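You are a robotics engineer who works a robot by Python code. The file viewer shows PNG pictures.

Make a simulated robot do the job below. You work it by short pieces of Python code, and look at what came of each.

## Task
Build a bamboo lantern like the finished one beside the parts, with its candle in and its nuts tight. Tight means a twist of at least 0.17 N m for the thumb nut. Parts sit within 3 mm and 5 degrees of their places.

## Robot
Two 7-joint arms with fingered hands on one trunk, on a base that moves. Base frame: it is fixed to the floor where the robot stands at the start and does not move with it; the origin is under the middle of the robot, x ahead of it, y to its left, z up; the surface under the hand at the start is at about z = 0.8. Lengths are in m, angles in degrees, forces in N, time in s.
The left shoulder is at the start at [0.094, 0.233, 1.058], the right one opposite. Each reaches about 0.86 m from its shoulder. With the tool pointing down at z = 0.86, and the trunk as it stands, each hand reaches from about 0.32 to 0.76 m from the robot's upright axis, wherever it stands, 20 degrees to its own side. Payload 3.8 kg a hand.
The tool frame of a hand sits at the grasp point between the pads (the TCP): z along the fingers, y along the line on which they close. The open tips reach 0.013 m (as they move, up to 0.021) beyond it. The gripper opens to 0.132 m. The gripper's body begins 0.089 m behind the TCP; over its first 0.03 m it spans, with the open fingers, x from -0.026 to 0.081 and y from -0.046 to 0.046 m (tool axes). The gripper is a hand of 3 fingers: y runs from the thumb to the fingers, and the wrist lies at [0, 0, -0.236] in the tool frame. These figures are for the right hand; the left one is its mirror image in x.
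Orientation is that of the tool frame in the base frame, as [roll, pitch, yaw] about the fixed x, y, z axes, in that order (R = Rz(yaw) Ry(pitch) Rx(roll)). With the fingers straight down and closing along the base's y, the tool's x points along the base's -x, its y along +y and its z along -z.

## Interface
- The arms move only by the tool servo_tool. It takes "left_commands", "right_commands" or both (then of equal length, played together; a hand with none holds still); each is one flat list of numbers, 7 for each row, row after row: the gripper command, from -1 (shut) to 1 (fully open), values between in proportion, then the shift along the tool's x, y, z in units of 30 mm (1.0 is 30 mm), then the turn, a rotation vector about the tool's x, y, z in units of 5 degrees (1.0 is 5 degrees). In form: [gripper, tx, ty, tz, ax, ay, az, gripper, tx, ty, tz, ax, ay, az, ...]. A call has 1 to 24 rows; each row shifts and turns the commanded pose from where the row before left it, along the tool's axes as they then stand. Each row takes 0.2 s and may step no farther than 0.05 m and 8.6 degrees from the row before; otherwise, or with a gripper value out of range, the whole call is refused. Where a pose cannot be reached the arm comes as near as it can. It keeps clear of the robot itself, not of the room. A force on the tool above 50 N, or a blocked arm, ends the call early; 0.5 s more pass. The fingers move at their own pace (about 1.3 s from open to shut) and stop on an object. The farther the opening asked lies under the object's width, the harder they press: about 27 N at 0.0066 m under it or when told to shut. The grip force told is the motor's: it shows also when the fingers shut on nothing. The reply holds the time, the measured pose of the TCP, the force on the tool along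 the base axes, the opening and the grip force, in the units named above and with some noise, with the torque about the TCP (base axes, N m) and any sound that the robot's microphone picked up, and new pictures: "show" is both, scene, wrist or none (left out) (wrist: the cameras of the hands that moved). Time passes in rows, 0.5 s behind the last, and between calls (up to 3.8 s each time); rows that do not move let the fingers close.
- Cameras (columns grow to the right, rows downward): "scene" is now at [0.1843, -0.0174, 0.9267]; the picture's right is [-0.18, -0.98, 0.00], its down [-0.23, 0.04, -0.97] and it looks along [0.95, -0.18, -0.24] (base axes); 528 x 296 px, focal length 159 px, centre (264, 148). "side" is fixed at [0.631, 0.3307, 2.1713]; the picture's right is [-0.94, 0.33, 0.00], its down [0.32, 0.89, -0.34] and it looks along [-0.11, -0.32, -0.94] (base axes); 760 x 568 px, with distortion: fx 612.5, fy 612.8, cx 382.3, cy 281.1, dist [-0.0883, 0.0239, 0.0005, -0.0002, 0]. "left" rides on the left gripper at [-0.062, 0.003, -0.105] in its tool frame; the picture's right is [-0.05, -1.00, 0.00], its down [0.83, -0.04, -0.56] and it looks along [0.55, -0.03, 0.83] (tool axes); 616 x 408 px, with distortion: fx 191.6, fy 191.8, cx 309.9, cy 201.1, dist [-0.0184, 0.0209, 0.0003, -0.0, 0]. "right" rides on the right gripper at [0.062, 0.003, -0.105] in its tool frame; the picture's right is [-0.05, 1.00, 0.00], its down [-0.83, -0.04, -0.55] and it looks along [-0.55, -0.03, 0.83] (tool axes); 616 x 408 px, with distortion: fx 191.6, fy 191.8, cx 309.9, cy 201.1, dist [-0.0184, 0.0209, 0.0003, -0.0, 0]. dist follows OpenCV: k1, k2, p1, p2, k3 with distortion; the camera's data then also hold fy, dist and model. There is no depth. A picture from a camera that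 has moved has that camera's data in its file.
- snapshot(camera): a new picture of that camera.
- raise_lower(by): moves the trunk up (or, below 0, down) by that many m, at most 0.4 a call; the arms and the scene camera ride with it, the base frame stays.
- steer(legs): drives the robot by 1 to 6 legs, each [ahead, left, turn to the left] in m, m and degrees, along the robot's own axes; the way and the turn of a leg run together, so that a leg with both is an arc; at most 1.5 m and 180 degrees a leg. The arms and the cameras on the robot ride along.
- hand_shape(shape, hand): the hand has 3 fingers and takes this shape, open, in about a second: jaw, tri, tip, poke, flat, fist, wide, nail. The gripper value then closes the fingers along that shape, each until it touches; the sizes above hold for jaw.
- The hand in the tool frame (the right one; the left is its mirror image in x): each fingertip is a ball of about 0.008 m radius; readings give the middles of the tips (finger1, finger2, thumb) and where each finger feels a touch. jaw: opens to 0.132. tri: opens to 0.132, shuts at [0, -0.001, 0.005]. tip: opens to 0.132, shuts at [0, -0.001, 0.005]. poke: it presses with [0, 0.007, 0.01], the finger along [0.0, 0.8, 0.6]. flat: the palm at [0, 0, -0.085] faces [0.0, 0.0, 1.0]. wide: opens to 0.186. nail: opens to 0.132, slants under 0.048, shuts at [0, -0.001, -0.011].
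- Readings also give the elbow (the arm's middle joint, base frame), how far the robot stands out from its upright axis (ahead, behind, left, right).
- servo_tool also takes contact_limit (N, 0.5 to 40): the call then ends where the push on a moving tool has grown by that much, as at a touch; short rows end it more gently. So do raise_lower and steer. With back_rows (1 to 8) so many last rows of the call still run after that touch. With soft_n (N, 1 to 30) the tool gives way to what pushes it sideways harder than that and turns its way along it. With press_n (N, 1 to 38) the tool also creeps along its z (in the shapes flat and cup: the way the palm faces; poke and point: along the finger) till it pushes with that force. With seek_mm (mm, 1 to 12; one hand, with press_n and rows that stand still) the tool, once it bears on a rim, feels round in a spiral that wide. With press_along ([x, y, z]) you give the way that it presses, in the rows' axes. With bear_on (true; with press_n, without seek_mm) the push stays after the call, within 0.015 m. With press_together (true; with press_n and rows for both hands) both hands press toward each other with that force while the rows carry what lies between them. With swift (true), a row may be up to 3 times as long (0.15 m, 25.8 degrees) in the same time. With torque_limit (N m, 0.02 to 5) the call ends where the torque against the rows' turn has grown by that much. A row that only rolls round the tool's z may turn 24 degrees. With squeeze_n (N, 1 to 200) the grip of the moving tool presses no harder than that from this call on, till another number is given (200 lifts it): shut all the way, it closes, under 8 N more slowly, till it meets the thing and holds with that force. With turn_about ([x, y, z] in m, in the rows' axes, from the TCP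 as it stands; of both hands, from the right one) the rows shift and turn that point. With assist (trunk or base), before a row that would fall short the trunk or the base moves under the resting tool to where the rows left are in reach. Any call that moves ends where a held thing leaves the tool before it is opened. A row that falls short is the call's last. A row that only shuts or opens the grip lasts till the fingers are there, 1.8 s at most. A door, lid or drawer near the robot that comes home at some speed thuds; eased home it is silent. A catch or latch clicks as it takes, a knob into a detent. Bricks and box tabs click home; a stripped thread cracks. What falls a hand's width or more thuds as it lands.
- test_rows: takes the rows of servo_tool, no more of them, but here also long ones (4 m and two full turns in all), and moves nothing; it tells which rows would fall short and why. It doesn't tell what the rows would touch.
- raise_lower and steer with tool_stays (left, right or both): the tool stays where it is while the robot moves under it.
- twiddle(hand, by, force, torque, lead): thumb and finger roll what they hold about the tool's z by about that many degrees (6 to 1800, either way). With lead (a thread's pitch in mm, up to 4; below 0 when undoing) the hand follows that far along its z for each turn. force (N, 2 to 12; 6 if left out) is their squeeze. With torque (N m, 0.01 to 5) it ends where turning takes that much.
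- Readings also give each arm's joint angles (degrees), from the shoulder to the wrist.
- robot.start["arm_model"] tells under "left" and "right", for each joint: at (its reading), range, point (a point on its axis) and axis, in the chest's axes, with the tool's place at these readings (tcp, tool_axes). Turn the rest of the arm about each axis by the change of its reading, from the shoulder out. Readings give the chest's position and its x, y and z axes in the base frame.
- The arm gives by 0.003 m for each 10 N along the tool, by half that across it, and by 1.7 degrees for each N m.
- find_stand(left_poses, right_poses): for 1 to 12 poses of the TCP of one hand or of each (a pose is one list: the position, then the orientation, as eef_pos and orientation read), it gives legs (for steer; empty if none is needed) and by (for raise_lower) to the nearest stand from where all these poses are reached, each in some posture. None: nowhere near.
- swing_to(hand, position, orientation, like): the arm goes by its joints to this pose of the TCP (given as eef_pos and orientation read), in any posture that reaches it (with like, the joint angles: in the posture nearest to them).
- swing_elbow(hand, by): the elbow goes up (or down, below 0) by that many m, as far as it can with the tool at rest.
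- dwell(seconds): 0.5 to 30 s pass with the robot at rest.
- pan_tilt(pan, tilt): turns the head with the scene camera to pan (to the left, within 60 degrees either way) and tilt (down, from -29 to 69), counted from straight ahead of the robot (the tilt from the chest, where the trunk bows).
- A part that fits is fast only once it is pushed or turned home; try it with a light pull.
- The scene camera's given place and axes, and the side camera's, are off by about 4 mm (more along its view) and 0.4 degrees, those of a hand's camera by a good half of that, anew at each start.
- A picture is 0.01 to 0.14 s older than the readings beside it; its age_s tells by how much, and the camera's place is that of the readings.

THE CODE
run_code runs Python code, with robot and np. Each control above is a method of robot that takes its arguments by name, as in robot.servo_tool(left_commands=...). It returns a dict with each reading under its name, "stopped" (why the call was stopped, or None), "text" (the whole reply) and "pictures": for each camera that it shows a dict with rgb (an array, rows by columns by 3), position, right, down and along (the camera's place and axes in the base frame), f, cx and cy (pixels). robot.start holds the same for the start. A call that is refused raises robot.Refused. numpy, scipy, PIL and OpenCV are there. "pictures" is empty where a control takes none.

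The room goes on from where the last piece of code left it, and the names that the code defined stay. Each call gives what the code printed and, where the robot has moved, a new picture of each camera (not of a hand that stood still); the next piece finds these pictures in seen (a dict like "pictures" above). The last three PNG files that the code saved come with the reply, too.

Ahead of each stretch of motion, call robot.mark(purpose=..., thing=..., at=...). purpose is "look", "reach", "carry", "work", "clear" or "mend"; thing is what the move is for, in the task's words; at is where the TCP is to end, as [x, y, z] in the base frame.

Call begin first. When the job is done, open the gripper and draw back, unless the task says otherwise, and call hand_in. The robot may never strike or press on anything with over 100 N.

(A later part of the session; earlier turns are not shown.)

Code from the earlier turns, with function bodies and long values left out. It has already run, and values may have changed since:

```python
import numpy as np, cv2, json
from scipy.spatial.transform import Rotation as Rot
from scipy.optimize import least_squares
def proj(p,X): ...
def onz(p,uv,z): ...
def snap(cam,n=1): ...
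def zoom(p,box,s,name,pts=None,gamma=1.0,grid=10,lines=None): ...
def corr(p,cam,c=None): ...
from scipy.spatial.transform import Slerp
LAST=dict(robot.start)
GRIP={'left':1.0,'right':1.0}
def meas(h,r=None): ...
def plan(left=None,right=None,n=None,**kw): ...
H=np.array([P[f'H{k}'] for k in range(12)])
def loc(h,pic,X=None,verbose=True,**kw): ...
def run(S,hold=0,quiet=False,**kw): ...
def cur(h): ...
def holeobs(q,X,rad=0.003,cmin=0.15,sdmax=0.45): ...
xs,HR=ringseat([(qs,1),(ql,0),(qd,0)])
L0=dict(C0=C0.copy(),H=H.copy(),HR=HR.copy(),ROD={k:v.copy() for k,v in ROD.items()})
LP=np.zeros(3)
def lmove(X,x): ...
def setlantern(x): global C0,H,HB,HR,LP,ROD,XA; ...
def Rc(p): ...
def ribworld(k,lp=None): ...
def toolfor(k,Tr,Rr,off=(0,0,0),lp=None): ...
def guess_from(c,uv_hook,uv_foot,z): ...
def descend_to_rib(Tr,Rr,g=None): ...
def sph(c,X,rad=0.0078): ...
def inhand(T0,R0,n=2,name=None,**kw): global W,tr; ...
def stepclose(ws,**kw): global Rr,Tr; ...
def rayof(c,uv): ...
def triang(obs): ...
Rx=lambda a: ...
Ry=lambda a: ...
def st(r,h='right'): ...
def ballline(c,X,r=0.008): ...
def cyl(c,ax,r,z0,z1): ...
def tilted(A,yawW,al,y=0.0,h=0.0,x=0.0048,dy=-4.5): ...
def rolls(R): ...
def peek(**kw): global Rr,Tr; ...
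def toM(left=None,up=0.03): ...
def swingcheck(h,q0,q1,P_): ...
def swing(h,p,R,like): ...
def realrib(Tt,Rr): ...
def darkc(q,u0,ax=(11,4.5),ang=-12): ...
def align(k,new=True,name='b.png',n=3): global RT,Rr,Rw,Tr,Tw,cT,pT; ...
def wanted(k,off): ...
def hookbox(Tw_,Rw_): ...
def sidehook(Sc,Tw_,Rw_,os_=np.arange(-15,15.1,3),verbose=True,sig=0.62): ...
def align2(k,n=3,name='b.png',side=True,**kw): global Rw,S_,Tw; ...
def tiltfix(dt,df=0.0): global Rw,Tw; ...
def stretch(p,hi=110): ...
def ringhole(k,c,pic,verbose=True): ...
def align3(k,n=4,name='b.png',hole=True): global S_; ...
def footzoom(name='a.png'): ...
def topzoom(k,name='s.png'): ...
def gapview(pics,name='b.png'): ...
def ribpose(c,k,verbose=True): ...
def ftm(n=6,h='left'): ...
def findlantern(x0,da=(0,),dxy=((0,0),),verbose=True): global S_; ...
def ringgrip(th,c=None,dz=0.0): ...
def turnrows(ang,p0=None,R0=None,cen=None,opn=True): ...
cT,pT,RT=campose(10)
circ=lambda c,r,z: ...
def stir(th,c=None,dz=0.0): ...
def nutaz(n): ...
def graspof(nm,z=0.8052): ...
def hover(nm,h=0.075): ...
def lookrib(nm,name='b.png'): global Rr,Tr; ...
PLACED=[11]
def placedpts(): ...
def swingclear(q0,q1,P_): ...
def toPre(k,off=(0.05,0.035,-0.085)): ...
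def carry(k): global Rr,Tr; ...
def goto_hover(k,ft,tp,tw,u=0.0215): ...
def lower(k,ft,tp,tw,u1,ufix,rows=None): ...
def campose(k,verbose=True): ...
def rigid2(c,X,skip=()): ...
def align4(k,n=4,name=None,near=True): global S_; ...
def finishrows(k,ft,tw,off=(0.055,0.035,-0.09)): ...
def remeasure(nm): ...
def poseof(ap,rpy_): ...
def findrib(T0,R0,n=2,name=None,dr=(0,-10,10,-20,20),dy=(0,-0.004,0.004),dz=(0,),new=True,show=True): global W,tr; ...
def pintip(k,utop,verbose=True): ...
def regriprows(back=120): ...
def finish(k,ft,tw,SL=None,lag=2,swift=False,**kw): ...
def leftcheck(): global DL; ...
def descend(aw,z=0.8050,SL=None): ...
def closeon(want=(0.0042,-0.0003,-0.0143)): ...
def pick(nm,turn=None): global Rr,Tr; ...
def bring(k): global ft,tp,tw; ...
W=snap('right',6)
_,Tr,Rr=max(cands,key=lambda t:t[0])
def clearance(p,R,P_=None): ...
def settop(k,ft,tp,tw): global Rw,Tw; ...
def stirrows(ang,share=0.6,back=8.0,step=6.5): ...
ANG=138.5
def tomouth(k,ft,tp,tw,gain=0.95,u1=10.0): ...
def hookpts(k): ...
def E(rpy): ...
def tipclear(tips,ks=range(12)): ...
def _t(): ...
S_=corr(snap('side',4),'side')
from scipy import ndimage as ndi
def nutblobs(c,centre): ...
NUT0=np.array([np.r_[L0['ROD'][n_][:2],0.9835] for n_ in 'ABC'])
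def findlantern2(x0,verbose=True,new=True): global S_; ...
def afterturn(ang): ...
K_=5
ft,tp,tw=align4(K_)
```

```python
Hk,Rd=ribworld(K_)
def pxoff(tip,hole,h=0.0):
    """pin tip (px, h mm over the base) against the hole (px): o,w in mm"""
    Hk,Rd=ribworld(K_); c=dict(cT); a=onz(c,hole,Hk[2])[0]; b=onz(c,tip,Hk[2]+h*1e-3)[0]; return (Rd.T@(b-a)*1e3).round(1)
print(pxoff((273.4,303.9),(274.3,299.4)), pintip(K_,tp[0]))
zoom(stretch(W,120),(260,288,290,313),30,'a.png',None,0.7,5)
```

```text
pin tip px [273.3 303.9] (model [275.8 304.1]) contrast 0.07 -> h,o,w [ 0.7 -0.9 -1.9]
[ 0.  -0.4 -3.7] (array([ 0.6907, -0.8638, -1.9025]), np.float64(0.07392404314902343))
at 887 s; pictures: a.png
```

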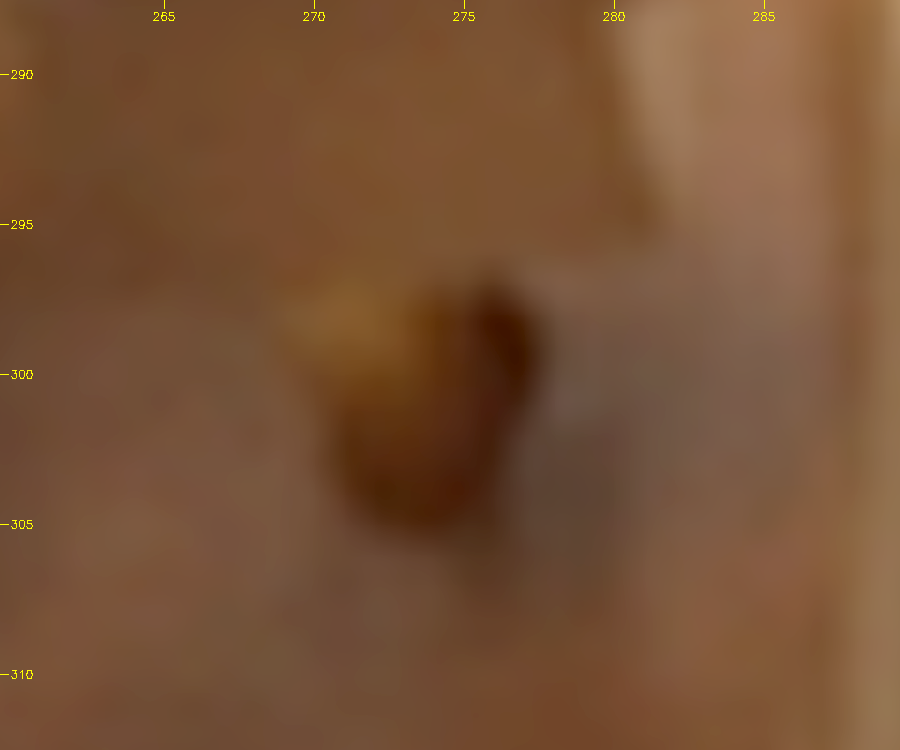

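```python
print('cmd-read',(cur('right')[0]-meas('right')[0])*1e3, np.degrees(Rot.from_matrix(cur('right')[1]@meas('right')[1].T).as_rotvec()))
robot.mark(purpose='mend',thing='rib',at=[float(x) for x in toolfor(K_,Tr,Rr)[0]])
ft=np.array([16.4,-0.3,-3.1]); tp=np.array([16.7,1.5,4.2]); settop(K_,ft,tp,tw-2.0); pc,Rcm,g=cur('right'); pa,Ra=wanted(K_,(0.0220,0,0)); print((pa-pc)*1e3)
sl=Slerp([0,1],Rot.from_matrix([Rcm,Ra])); S=[(pc+[0,0,0.004]+(pa-pc)*[0.2,0.2,0],sl(0.2).as_matrix(),g),(pc+(pa-pc)*[0.7,0.7,1],sl(0.7).as_matrix(),g),(pa,Ra,g)]
r=run({'right':S},quiet=True); st(r); ft,tp,tw=align4(K_); pintip(K_,tp[0]); footzoom(); topzoom(K_)
```

```text
cmd-read [0.1176 0.9829 0.332 ] [-0.1031 -0.172  -0.0681]
[-0.8576 -0.2997  6.9531]
888.5 [0.5661, 0.0745, 0.9228] w 0.0029 g 4.7 F [-0.1, -0.7, -0.8] [[12.0, 8.4, -11.2], [-12.6, 7.6, -11.6], [0.0, -9.9, -13.6]] touch [[11.1, 2.7, -11.8], [-10.0, 2.8, -11.7], [0.5, -4.4, -12.0]]
  n 109 med 0.22 score 99 apex [  3.45  -0.51 -13.72] roll,pitch,yaw [ 4.89  0.14 -2.39] foot [-81.1 -34.7 -16.4]
  true-read [-0.7  0.5  1.3] [-0.02 -0.15 -0.26] [5] [0.07]
  foot u,o,w [19.82  0.96  3.05] top [21.48 -2.23 -3.48] twist [ 1.99  2.37 -1.31]
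  hook by side -3.4, by hand -3.8
  ring hole do -0.3 contrast 1
 => foot [21.5  0.9  2.4] top [21.5 -3.1 -3.4] twist 2.0
  pin tip px [275.8 300.2] (model [277.  301.4]) contrast 0.08 -> h,o,w [5.5 0.4 4.1]
at 888 s; pictures: scene, right, side, a.png, s.png
```

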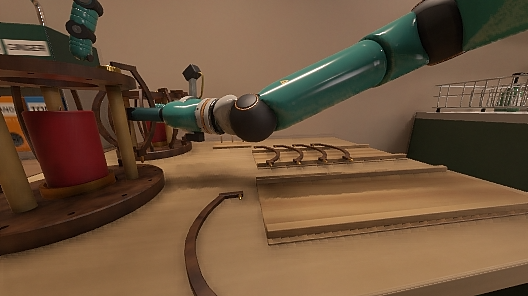

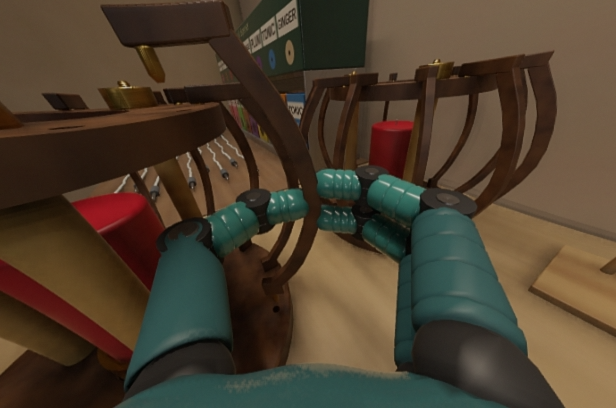

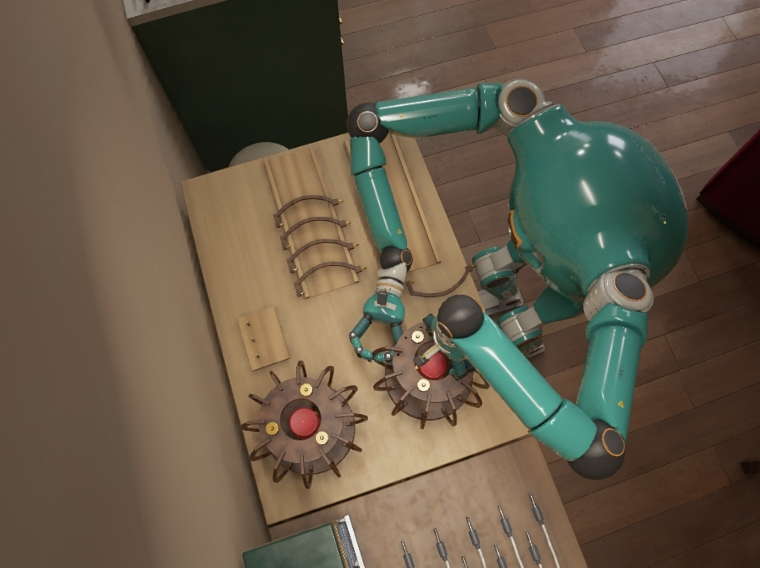

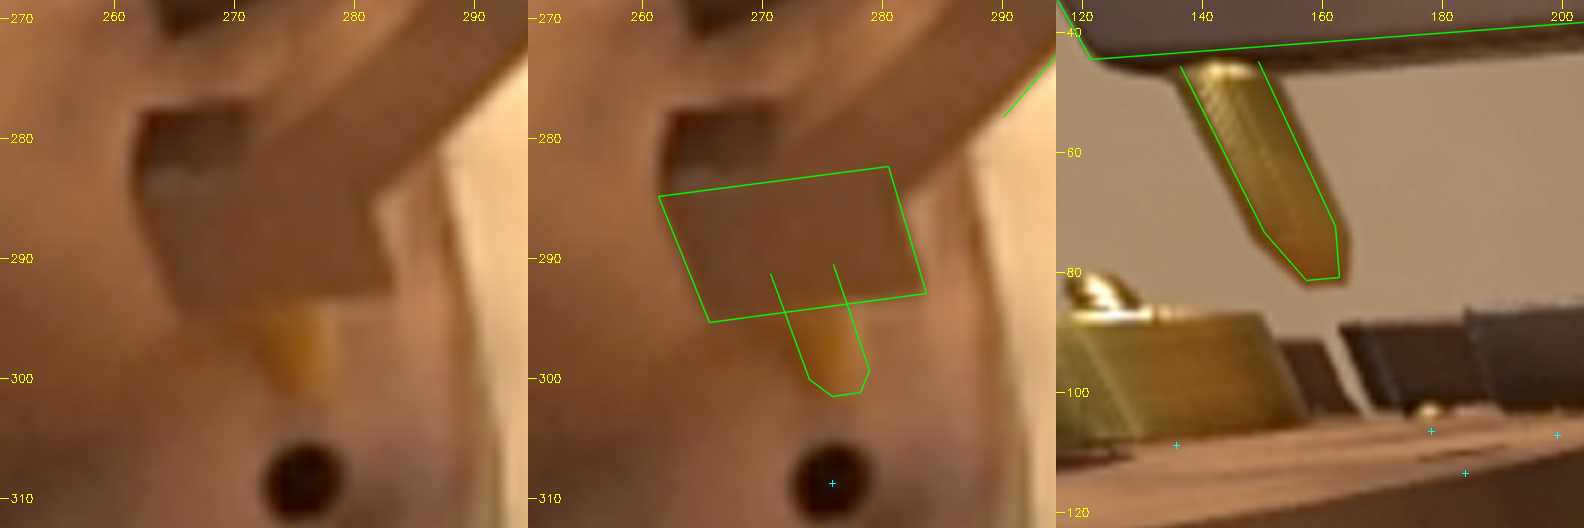

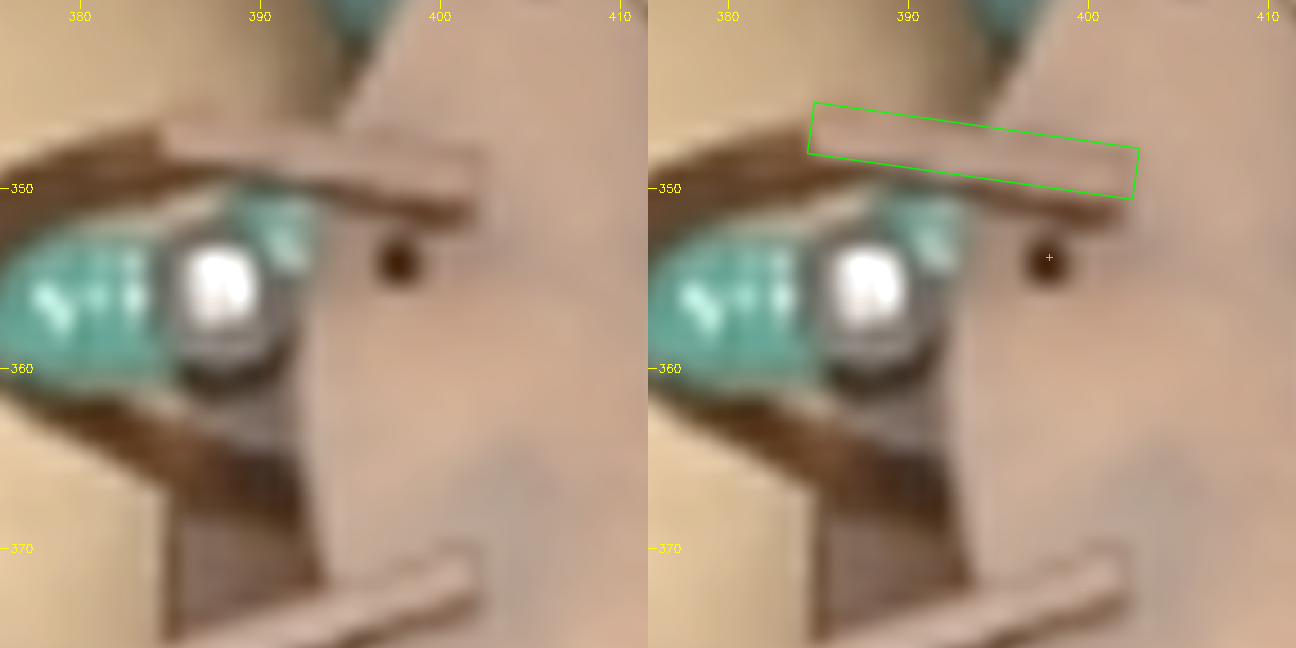

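```python
robot.mark(purpose='carry',thing='rib',at=[float(x) for x in toolfor(K_,Tr,Rr)[0]])
ft=np.array([21.5,0.7,2.8]); tp=np.array([21.5,-2.8,-3.3]); lower(K_,ft,tp,tw,12.8,19); ft,tp,tw=align4(K_); footzoom(); topzoom(K_)
```

```text
890.0 [0.5676, 0.0753, 0.911] w 0.0011 g 4.9 F [-0.6, -0.4, 0.1] [[12.2, 8.0, -10.8], [-12.0, 7.3, -11.7], [0.0, -7.8, -13.2]] touch [[10.9, 4.4, -11.8], [-11.0, 3.1, -12.2], [0.7, -4.6, -13.2]]
  n 97 med 0.19 score 85 apex [  4.3    0.15 -15.33] roll,pitch,yaw [ 6.25  0.33 -1.75] foot [-79.8 -34.9 -18.7]
  true-read [-0.2  1.5  2.5] [ 0.01 -0.15 -0.26] [5] [0.13]
  foot u,o,w [11.75 -0.09  0.13] top [14.    1.41 -1.07] twist [3.26 0.32 0.52]
  hook by side -0.7, by hand -1.4
 => foot [13.5 -0.2 -0.5] top [14.   0.3 -0.7] twist 3.3
at 890 s; pictures: scene, right, side, a.png, s.png
```

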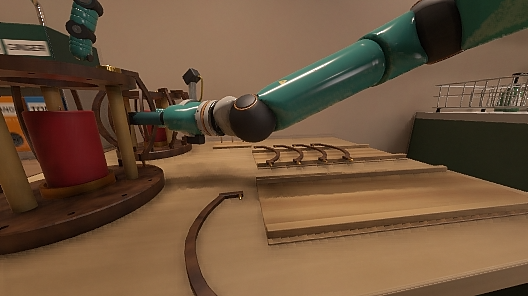

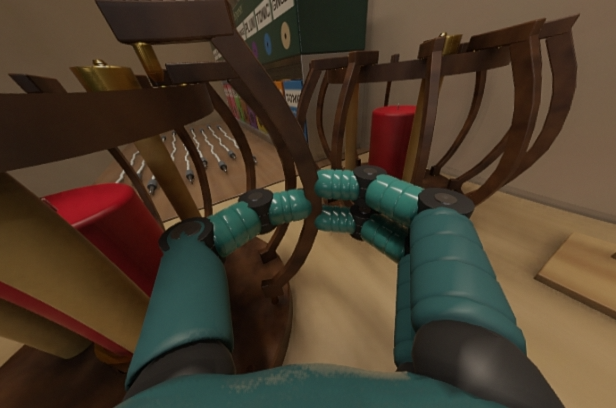

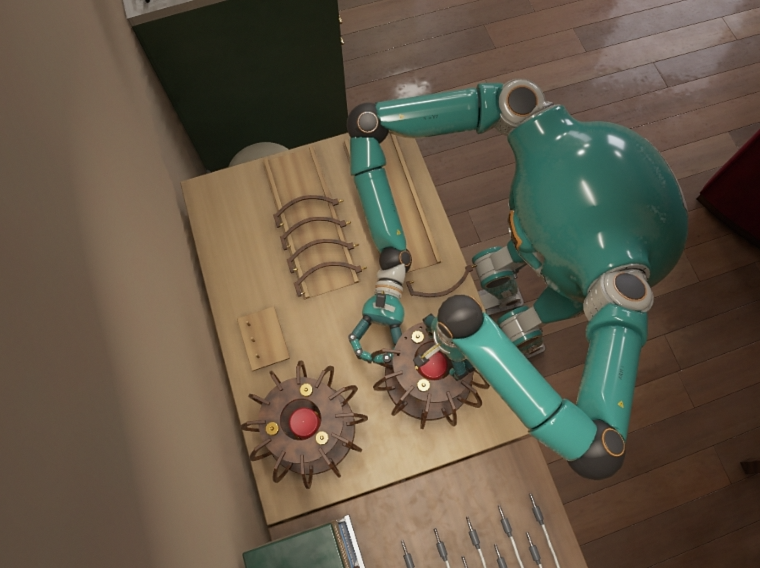

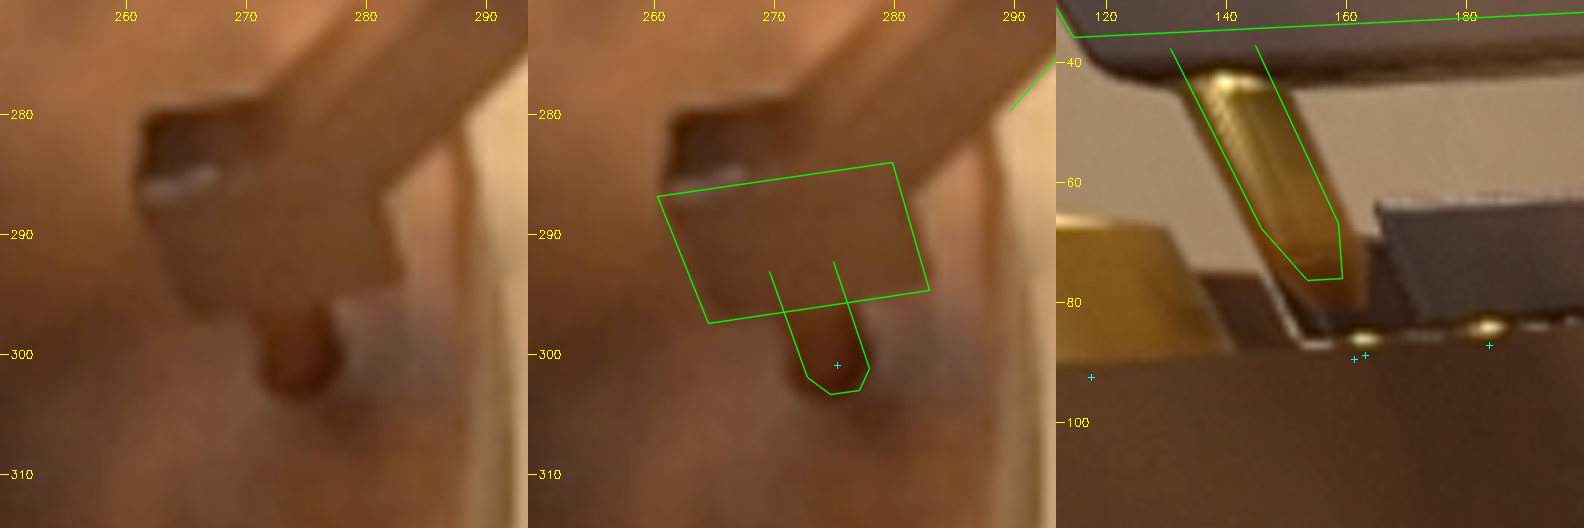

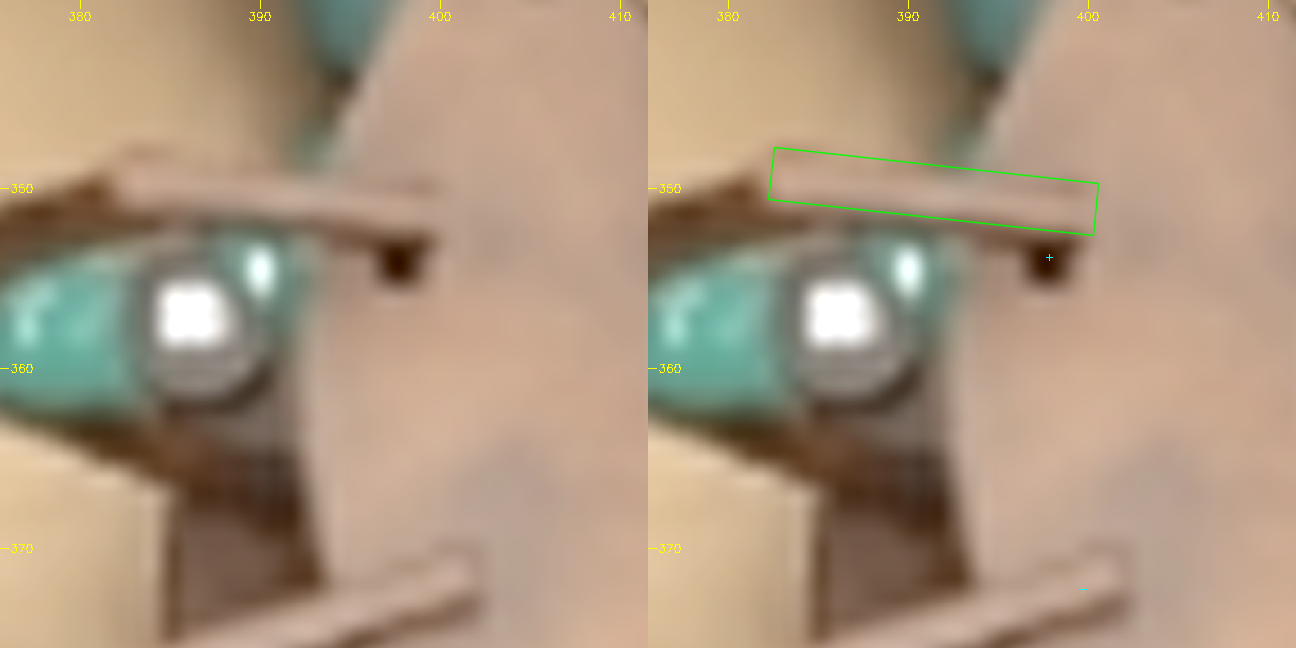

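```python
def godown(k,ft,tp,tw,dz=7.0,fo=0.3):
    keep=np.clip(tw,-2,2); settop(k,[tp[0],fo*ft[1],fo*ft[2]],tp,tw-keep); p,R=wanted(k,(min(tp[0],12.8)*1e-3 if tp[0]>11.8 else 0.0118,0,0)); big=np.hypot(tp[1],tp[2]); print('  move',((p-cur('right')[0])*1e3).round(1))
    S=plan(right=[(p,R)],n=2 if big<3 else 3); S['right']+=[(p-[0,0,dz*f*1e-3],R,GRIP['right']) for f in (0.2,0.55,1.0)]
    r=run(S,quiet=True); st(r); return r
godown(K_,ft,np.array([13.2,0.7,-0.8]),tw); ft,tp,tw=align4(K_); topzoom(K_)
```

```text
move [-0.2 -0.5 -0.2]
891.5 [0.5667, 0.0751, 0.9046] w 0.0 g 4.6 F [-0.2, 0.0, -0.8] [[12.0, 7.0, -11.5], [-12.0, 7.3, -11.7], [0.0, -7.8, -13.2]] touch [[10.7, 3.9, -11.8], [-10.6, 3.0, -12.7], [1.4, -3.8, -12.7]]
  n 102 med 0.18 score 90 apex [  4.55   0.03 -15.21] roll,pitch,yaw [ 4.39  0.34 -2.  ] foot [-79.7 -34.8 -17.4]
  true-read [-0.4  0.1  0.9] [-0.05 -0.16 -0.26] [4] [0.02]
  foot u,o,w [ 3.67  0.12 -0.2 ] top [5.81 0.18 0.1 ] twist [ 0.41 -0.03 -0.  ]
  hook by side 0.3, by hand -0.3
 => foot [ 5.4  0.  -0.8] top [ 5.8 -0.8  0.3] twist 0.4
at 891 s; pictures: scene, right, side, s.png
```

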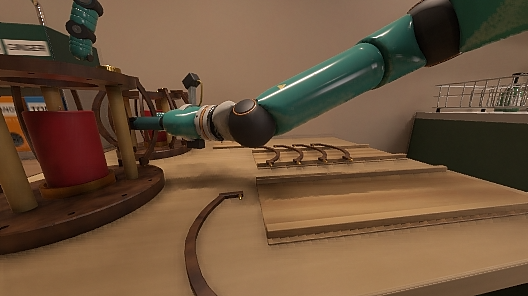

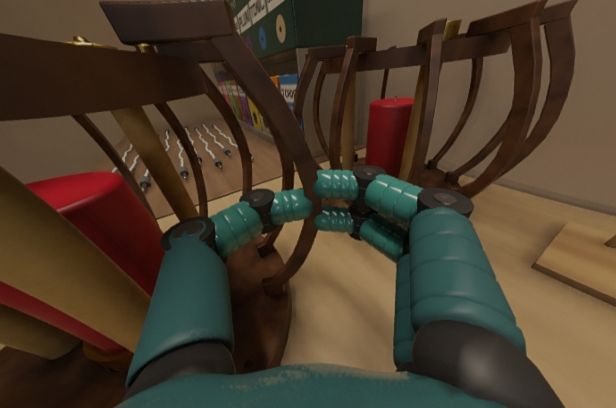

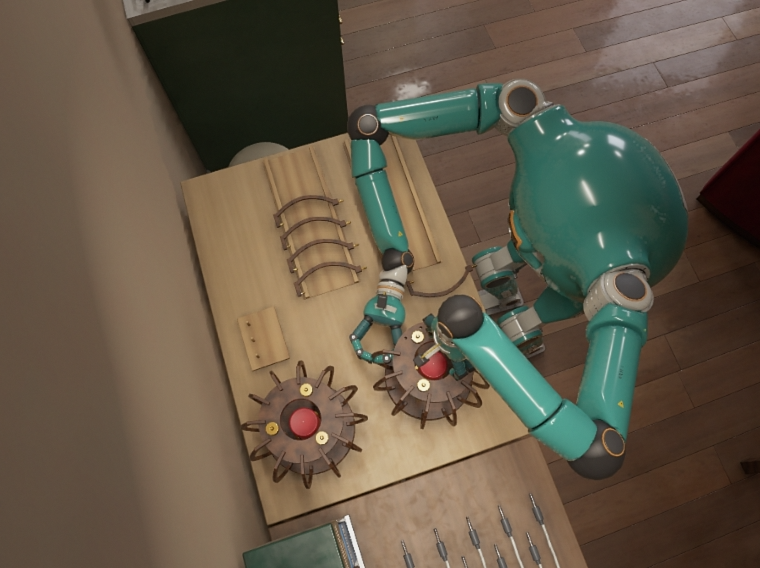

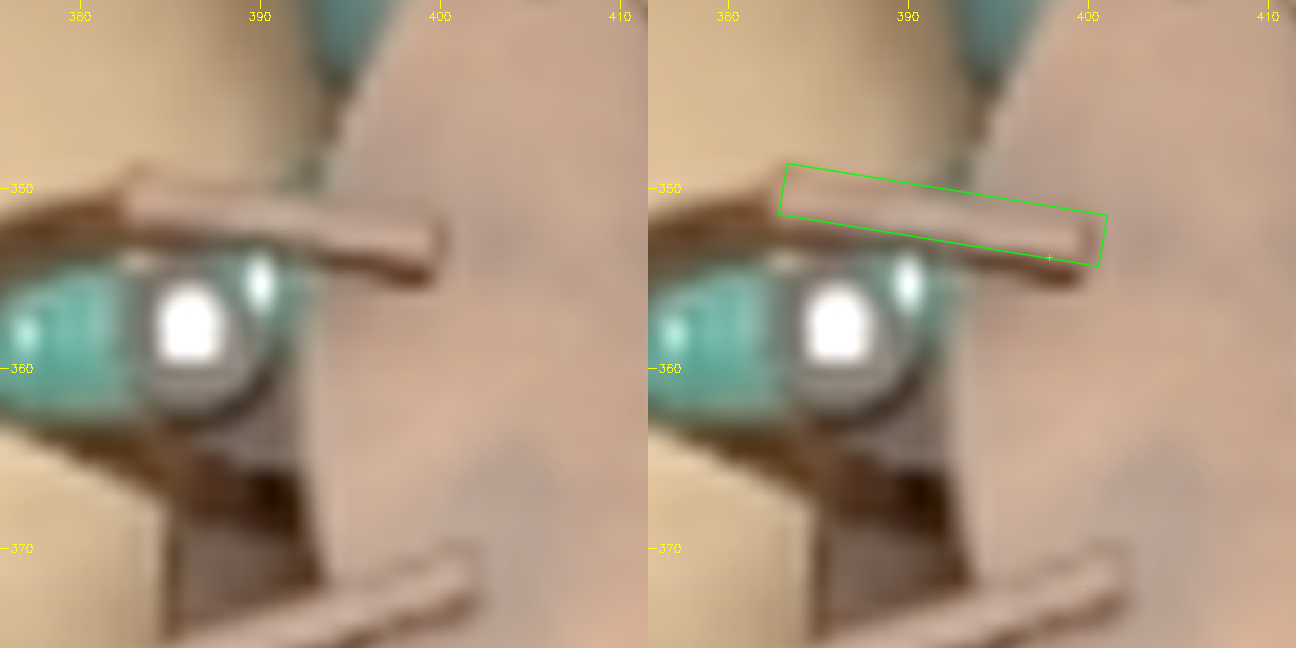

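```python
LPC=np.array([-15.0,10.0]); finish(K_,ft,tw,regriprows(),lag=None,swift=True); leftcheck(); afterturn(LP[2])
ql_,pt_,Rt_=loc('left',snap('left',2),HR[[j for j in range(12) if (j+4)%12 not in PLACED]],verbose=False); print(tipclear(pt_+np.array(LAST['left_fingertips'])@Rt_.T,PLACED))
```

```text
t 895.1 stopped None
895.1 [0.4487, 0.1446, 0.9924] w 0.0673 g 0.1 F [-0.1, -0.2, -1.1] [[-11.2, 42.0, 4.3], [11.9, 42.0, 4.6], [-0.2, -42.3, 4.3]] touch None
895.1 [0.5513, -0.0233, 0.9557] w 0.0166 g 0.0 F [-0.1, 0.4, -0.3] [[12.0, 16.8, -11.3], [-12.4, 16.9, -11.1], [-0.2, -18.2, -11.3]] touch None
  left true-read [-1.4 -2.3 -2.6] [ 0.07  0.09 -0.24] n 3 maxres 0.98
  left true-wanted [-0.6 -1.2 -0.7] gaps [np.float64(23.9), np.float64(22.2)] heights [11.7 11.3 11.7]
lantern [-14.86   9.05 164.54] nuts [1] [[0.13, 0.14]] holes 2 [0.05 0.05]
numpy/_core/fromnumeric.py:3860: RuntimeWarning: Mean of empty slice.
  return _methods._mean(a, axis=axis, dtype=dtype,
numpy/_core/_methods.py:144: RuntimeWarning: invalid value encountered in scalar divide
  ret = ret.dtype.type(ret / rcount)
twists [(11, -0.0), (10, 1.8), (9, -0.8), (8, -4.6), (7, -0.7), (6, -0.4), (5, 0.6)]
[(27.0, 6, 'r33.1', 'nut26.4'), (16.7, 7, 'r43.5', 'nut4.2'), (6.6, 11, 'r54.3', 'nut2.5')]
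at 895 s; pictures: scene, right, left, side
```

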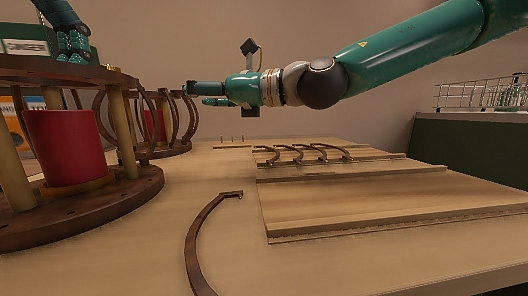

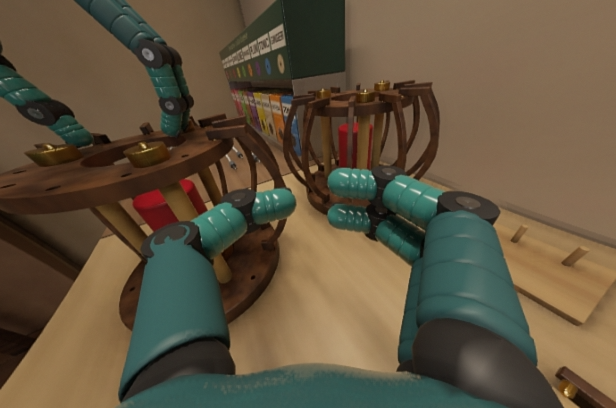

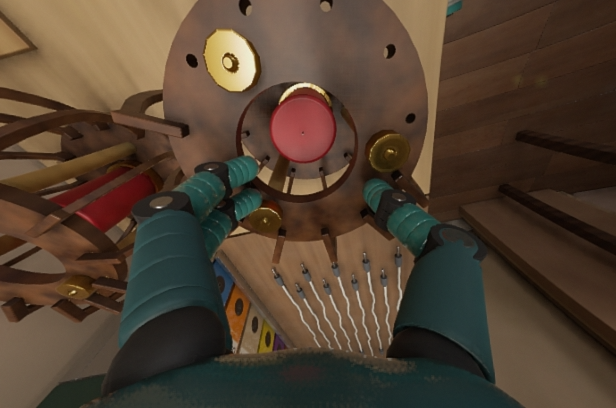

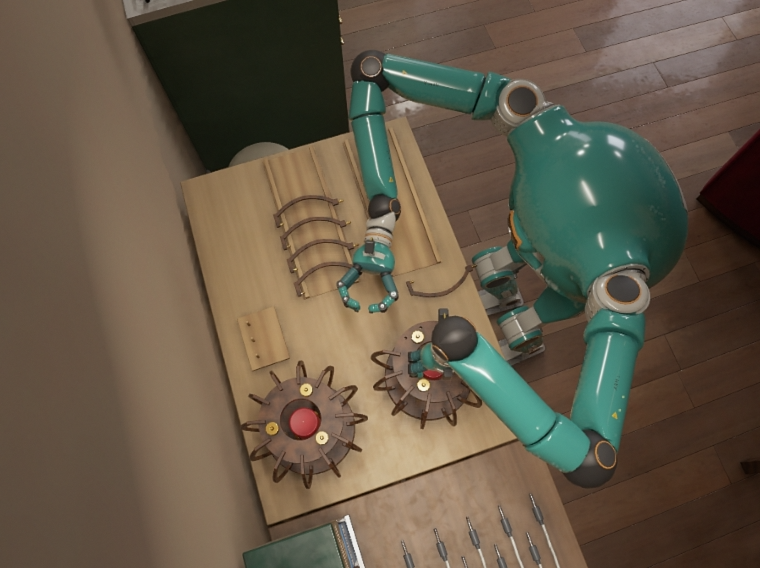

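```python
import warnings; warnings.filterwarnings('ignore')
K_=4; ANG=198.5; pick('F3',turn=ANG)
r=run({'right':[cur('right')]*2},squeeze_n=10,quiet=True); st(r); Tr,Rr=findrib(Tr,Rr,2,None,dr=(0,-4,4),dy=(0,))
```

```text
side F3 [-0.  0.  0.] (np.int64(138), np.float64(0.0738369494344194))
  swing [118.  75. -84.  85. -80.  89. -49.] [0.841 0.141 0.24 ]
t 898.5 stopped: None
  right [0.5858, -0.39, 0.8809] [177.8, 0.1, -5.2] F [1.2, -0.4, -0.1] T [0.0, 0.01, 0.02] w 0.0166 g 0.1 q [114.4, 74.3, -80.0, 84.3, -81.3, 90.0, -49.0]
  n 138 med 0.24 score 131 apex [ 4.55 -2.15 63.6 ] roll,pitch,yaw [ 2.35 -0.79 -4.63] foot [-81.2 -33.1  61.1]
  apex by reading [ 0.5902 -0.3907  0.8173] yaw -0.6 side [ 0.5916 -0.3878  0.8214] cmd-read [ 0.8  1.  -0.7]
901.2 [0.5858, -0.3916, 0.8039] w 0.0166 g 0.0 F [-0.2, 0.7, -0.6] [[12.0, 16.8, -11.3], [-12.4, 16.9, -11.1], [-0.2, -18.2, -11.3]] touch None
901.2 [0.4373, 0.141, 0.9988] w 0.0687 g 0.0 F [-0.2, 0.1, -0.5] [[-11.2, 42.0, 4.3], [11.9, 42.0, 4.6], [-0.2, -43.9, 5.3]] touch None
  n 131 med 0.23 score 114 apex [  4.3   -0.43 -13.29] roll,pitch,yaw [ 2.37  0.04 -3.67] foot [-81.  -32.8 -14.6]
lantern [-15.67  10.17 197.86] nuts [1] [[0.11, 0.04]] holes 4 [0.28 0.22 0.18 0.2 ]
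twists [(11, -3.0), (10, -0.0), (9, -0.7), (8, -1.8), (7, -1.5), (6, -0.4), (5, -0.6)]
903.7 [0.5857, -0.3915, 0.8039] w 0.0055 g 5.2 F [0.1, -0.2, -0.5] [[11.6, 10.2, -12.3], [-12.9, 10.6, -11.2], [-0.1, -11.3, -12.7]] touch [[10.0, 4.3, -12.1], [-10.2, 4.1, -10.8], [1.2, -4.6, -11.7]]
  n 111 med 0.17 score 97 apex [  4.28  -0.47 -12.56] roll,pitch,yaw [ 2.8  -0.63 -3.9 ] foot [-81.1 -32.5 -15.1]
904.3 [0.5857, -0.3915, 0.8039] w 0.0049 g 10.5 F [-0.7, -0.6, -0.7] [[11.6, 10.2, -12.3], [-12.9, 10.6, -11.2], [-0.2, -9.3, -12.9]] touch [[10.3, 4.2, -12.0], [-9.3, 4.1, -11.2], [0.0, -4.2, -12.1]]
  n 117 med 0.25 score 100 apex [  4.22  -0.42 -12.97] roll,pitch,yaw [ 3.7   0.07 -3.89] foot [-81.2 -32.4 -14.9]
at 904 s; pictures: scene, right, left, side
```

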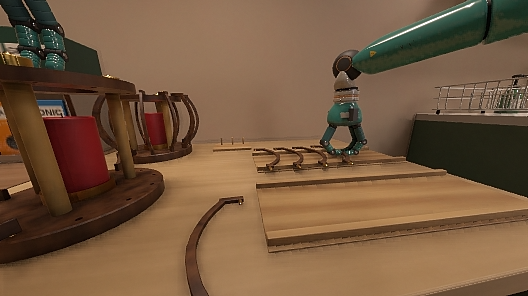

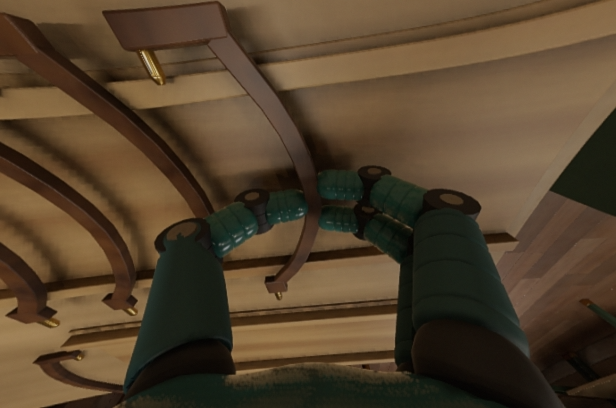

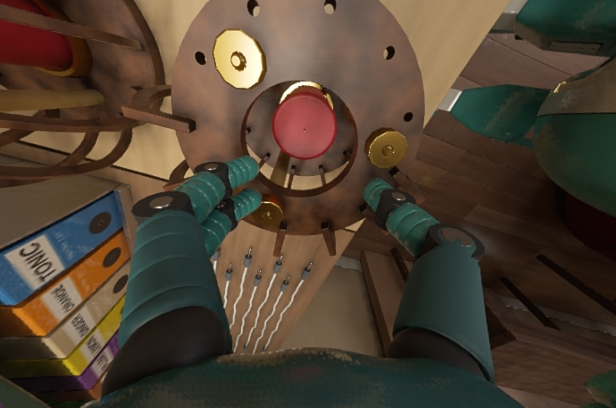

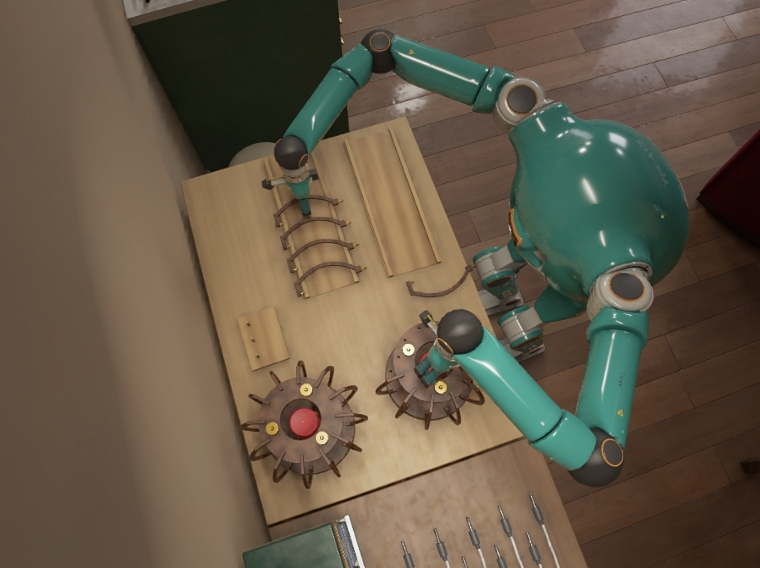

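```python
bring(K_)
```

```text
rows 15 rib z [0.825 0.846 0.864 0.877 0.89  0.903 0.916 0.927 0.931 0.929 0.926 0.922 0.918 0.915 0.914]
907.9 [0.5199, -0.1, 0.9435] w 0.0045 g 9.9 F [0.0, 0.1, -0.7] [[11.6, 9.8, -10.5], [-12.4, 9.5, -11.6], [-0.2, -9.3, -12.9]] touch [[11.0, 4.1, -11.4], [-9.9, 2.9, -12.5], [0.7, -4.0, -11.8]]
  n 109 med 0.23 score 95 apex [  4.99  -0.08 -14.33] roll,pitch,yaw [ 3.18 -1.71 -2.54] foot [-79.6 -34.  -18.7]
  swing [ 110.   60.  -97.  115.  -57.  -31. -124.] [0.891 0.125 0.224] [0.857 0.125 0.24 ] ribs 0.124
910.3 [0.564, -0.0066, 0.9508] w 0.0039 g 10.0 F [0.1, 0.1, 0.0] [[11.7, 9.0, -12.2], [-12.4, 9.5, -11.6], [0.2, -9.9, -12.3]] touch [[11.4, 2.9, -12.1], [-10.1, 3.3, -11.8], [0.1, -4.0, -12.0]]
  n 112 med 0.22 score 99 apex [  4.4   -0.44 -12.67] roll,pitch,yaw [ 2.55 -1.12 -3.34] foot [-80.6 -33.2 -15.8]
  true-read [-0.5  0.1  0.2] [ 0.03  0.12 -0.64] [0, 3, 4] [0.24 0.33 0.25]
  foot u,o,w [ 48.3   35.71 -78.75] top [ 50.3   34.32 -79.43] twist [-1.33  0.46 -0.45]
  ring hole alone [ 0.  -0.2  0.3] fit [ 0.  -0.3  0.2] 3
 => foot [ 50.   35.6 -79.3] top [ 50.3  33.6 -79.8] twist -1.3
912.2 [0.5682, 0.0794, 0.9223] w 0.0039 g 10.0 F [0.1, -0.1, 0.0] [[11.7, 9.0, -12.2], [-12.4, 9.5, -11.6], [0.2, -9.9, -12.3]] touch [[10.6, 2.7, -12.3], [-9.7, 2.6, -12.3], [-0.2, -4.2, -11.1]]
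  n 118 med 0.22 score 103 apex [  4.08  -0.4  -12.54] roll,pitch,yaw [ 3.23 -0.8  -3.25] foot [-80.9 -33.3 -15.6]
  true-read [-0.9  0.1  1. ] [-0.05 -0.14 -0.26] [4] [0.03]
  foot u,o,w [20.55  1.07  0.21] top [22.64  0.73 -1.68] twist [-0.38  0.81 -0.06]
  hook by side -2.7, by hand -2.1
  ring hole do 0.3 contrast 16
 => foot [22.3  1.  -0.4] top [22.6 -0.1 -2.7] twist -0.4
  pin tip px [277.6 299.1] (model [279.1 300.5]) contrast 0.09 -> h,o,w [6.6 0.1 0.8]
at 912 s; pictures: scene, right, side, a.png, s.png
```

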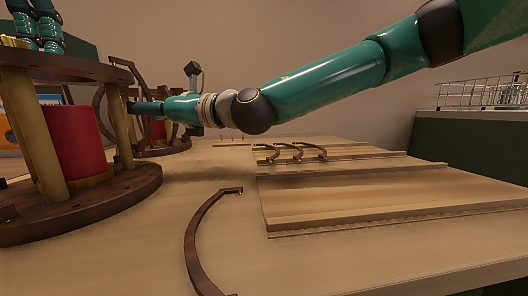

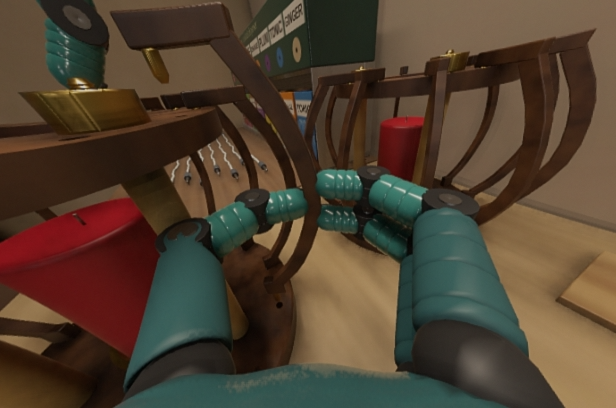

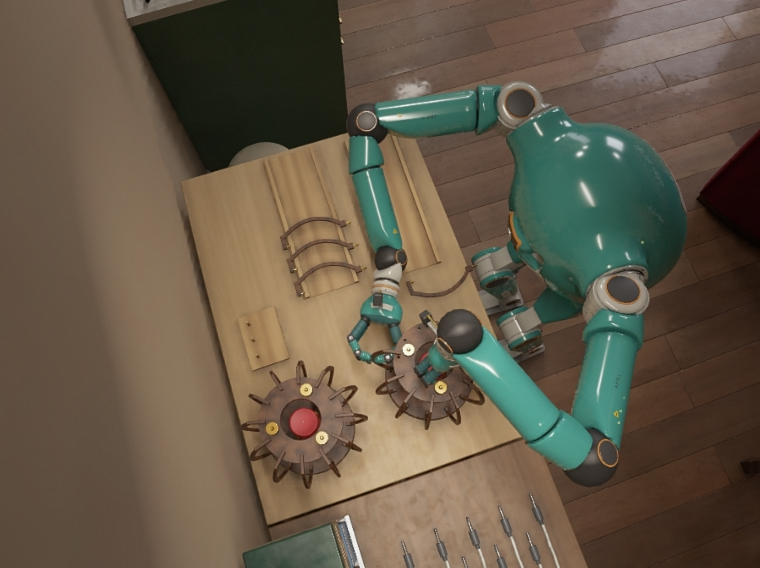

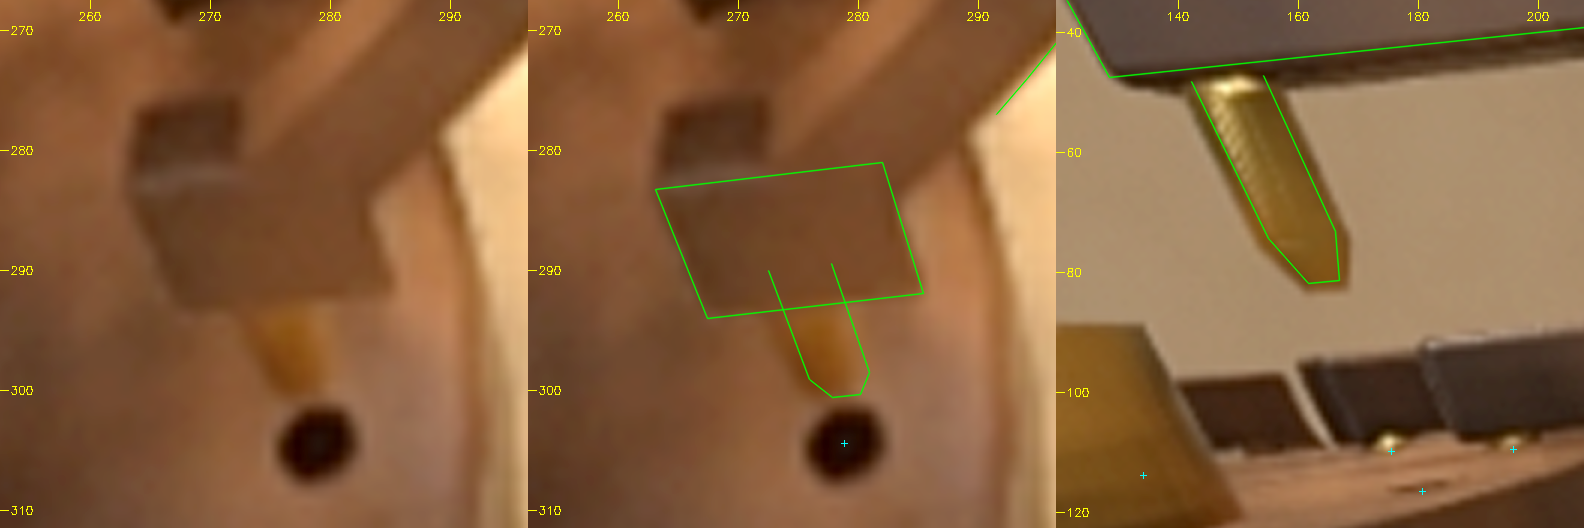

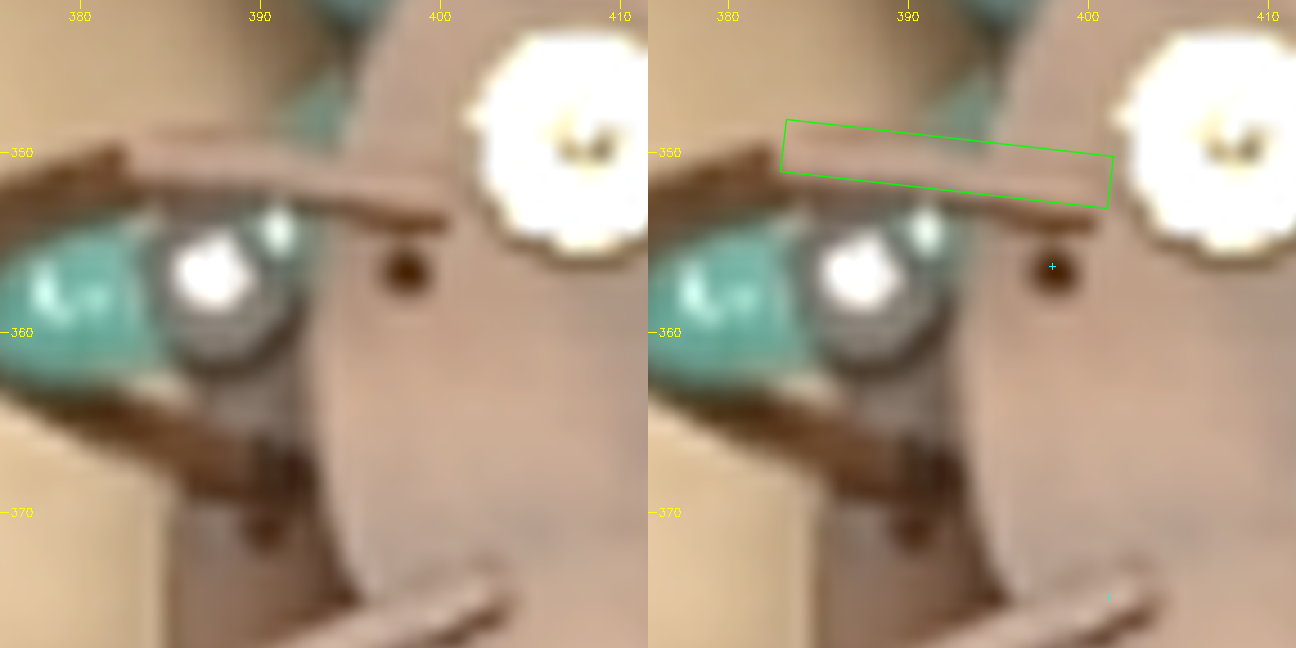

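```python
ft=np.array([22.3,0.5,0.1]); tp=np.array([22.6,0.1,-2.5]); lower(K_,ft,tp,tw,12.8,19); ft,tp,tw=align4(K_); footzoom(); topzoom(K_)
```

```text
913.6 [0.5681, 0.0809, 0.9126] w 0.0027 g 10.2 F [-0.5, 1.1, -1.7] [[12.1, 8.1, -11.5], [-12.1, 7.9, -11.4], [-0.6, -8.7, -13.1]] touch [[10.9, 3.0, -13.6], [-11.2, 3.0, -11.2], [-0.8, -3.9, -13.3]]
  n 112 med 0.23 score 99 apex [  4.15  -0.43 -13.06] roll,pitch,yaw [ 4.92  0.17 -3.58] foot [-81.  -32.9 -15.6]
  true-read [-1.  -0.   0.9] [-0.05 -0.14 -0.25] [4] [0.02]
  foot u,o,w [10.97  0.36 -0.03] top [13.02 -0.27 -2.56] twist [ 1.28  0.9  -0.19]
  hook by side -3.8, by hand -2.9
 => foot [12.7  0.3 -0.6] top [13.  -1.  -3.8] twist 1.3
at 914 s; pictures: scene, right, side, a.png, s.png
```

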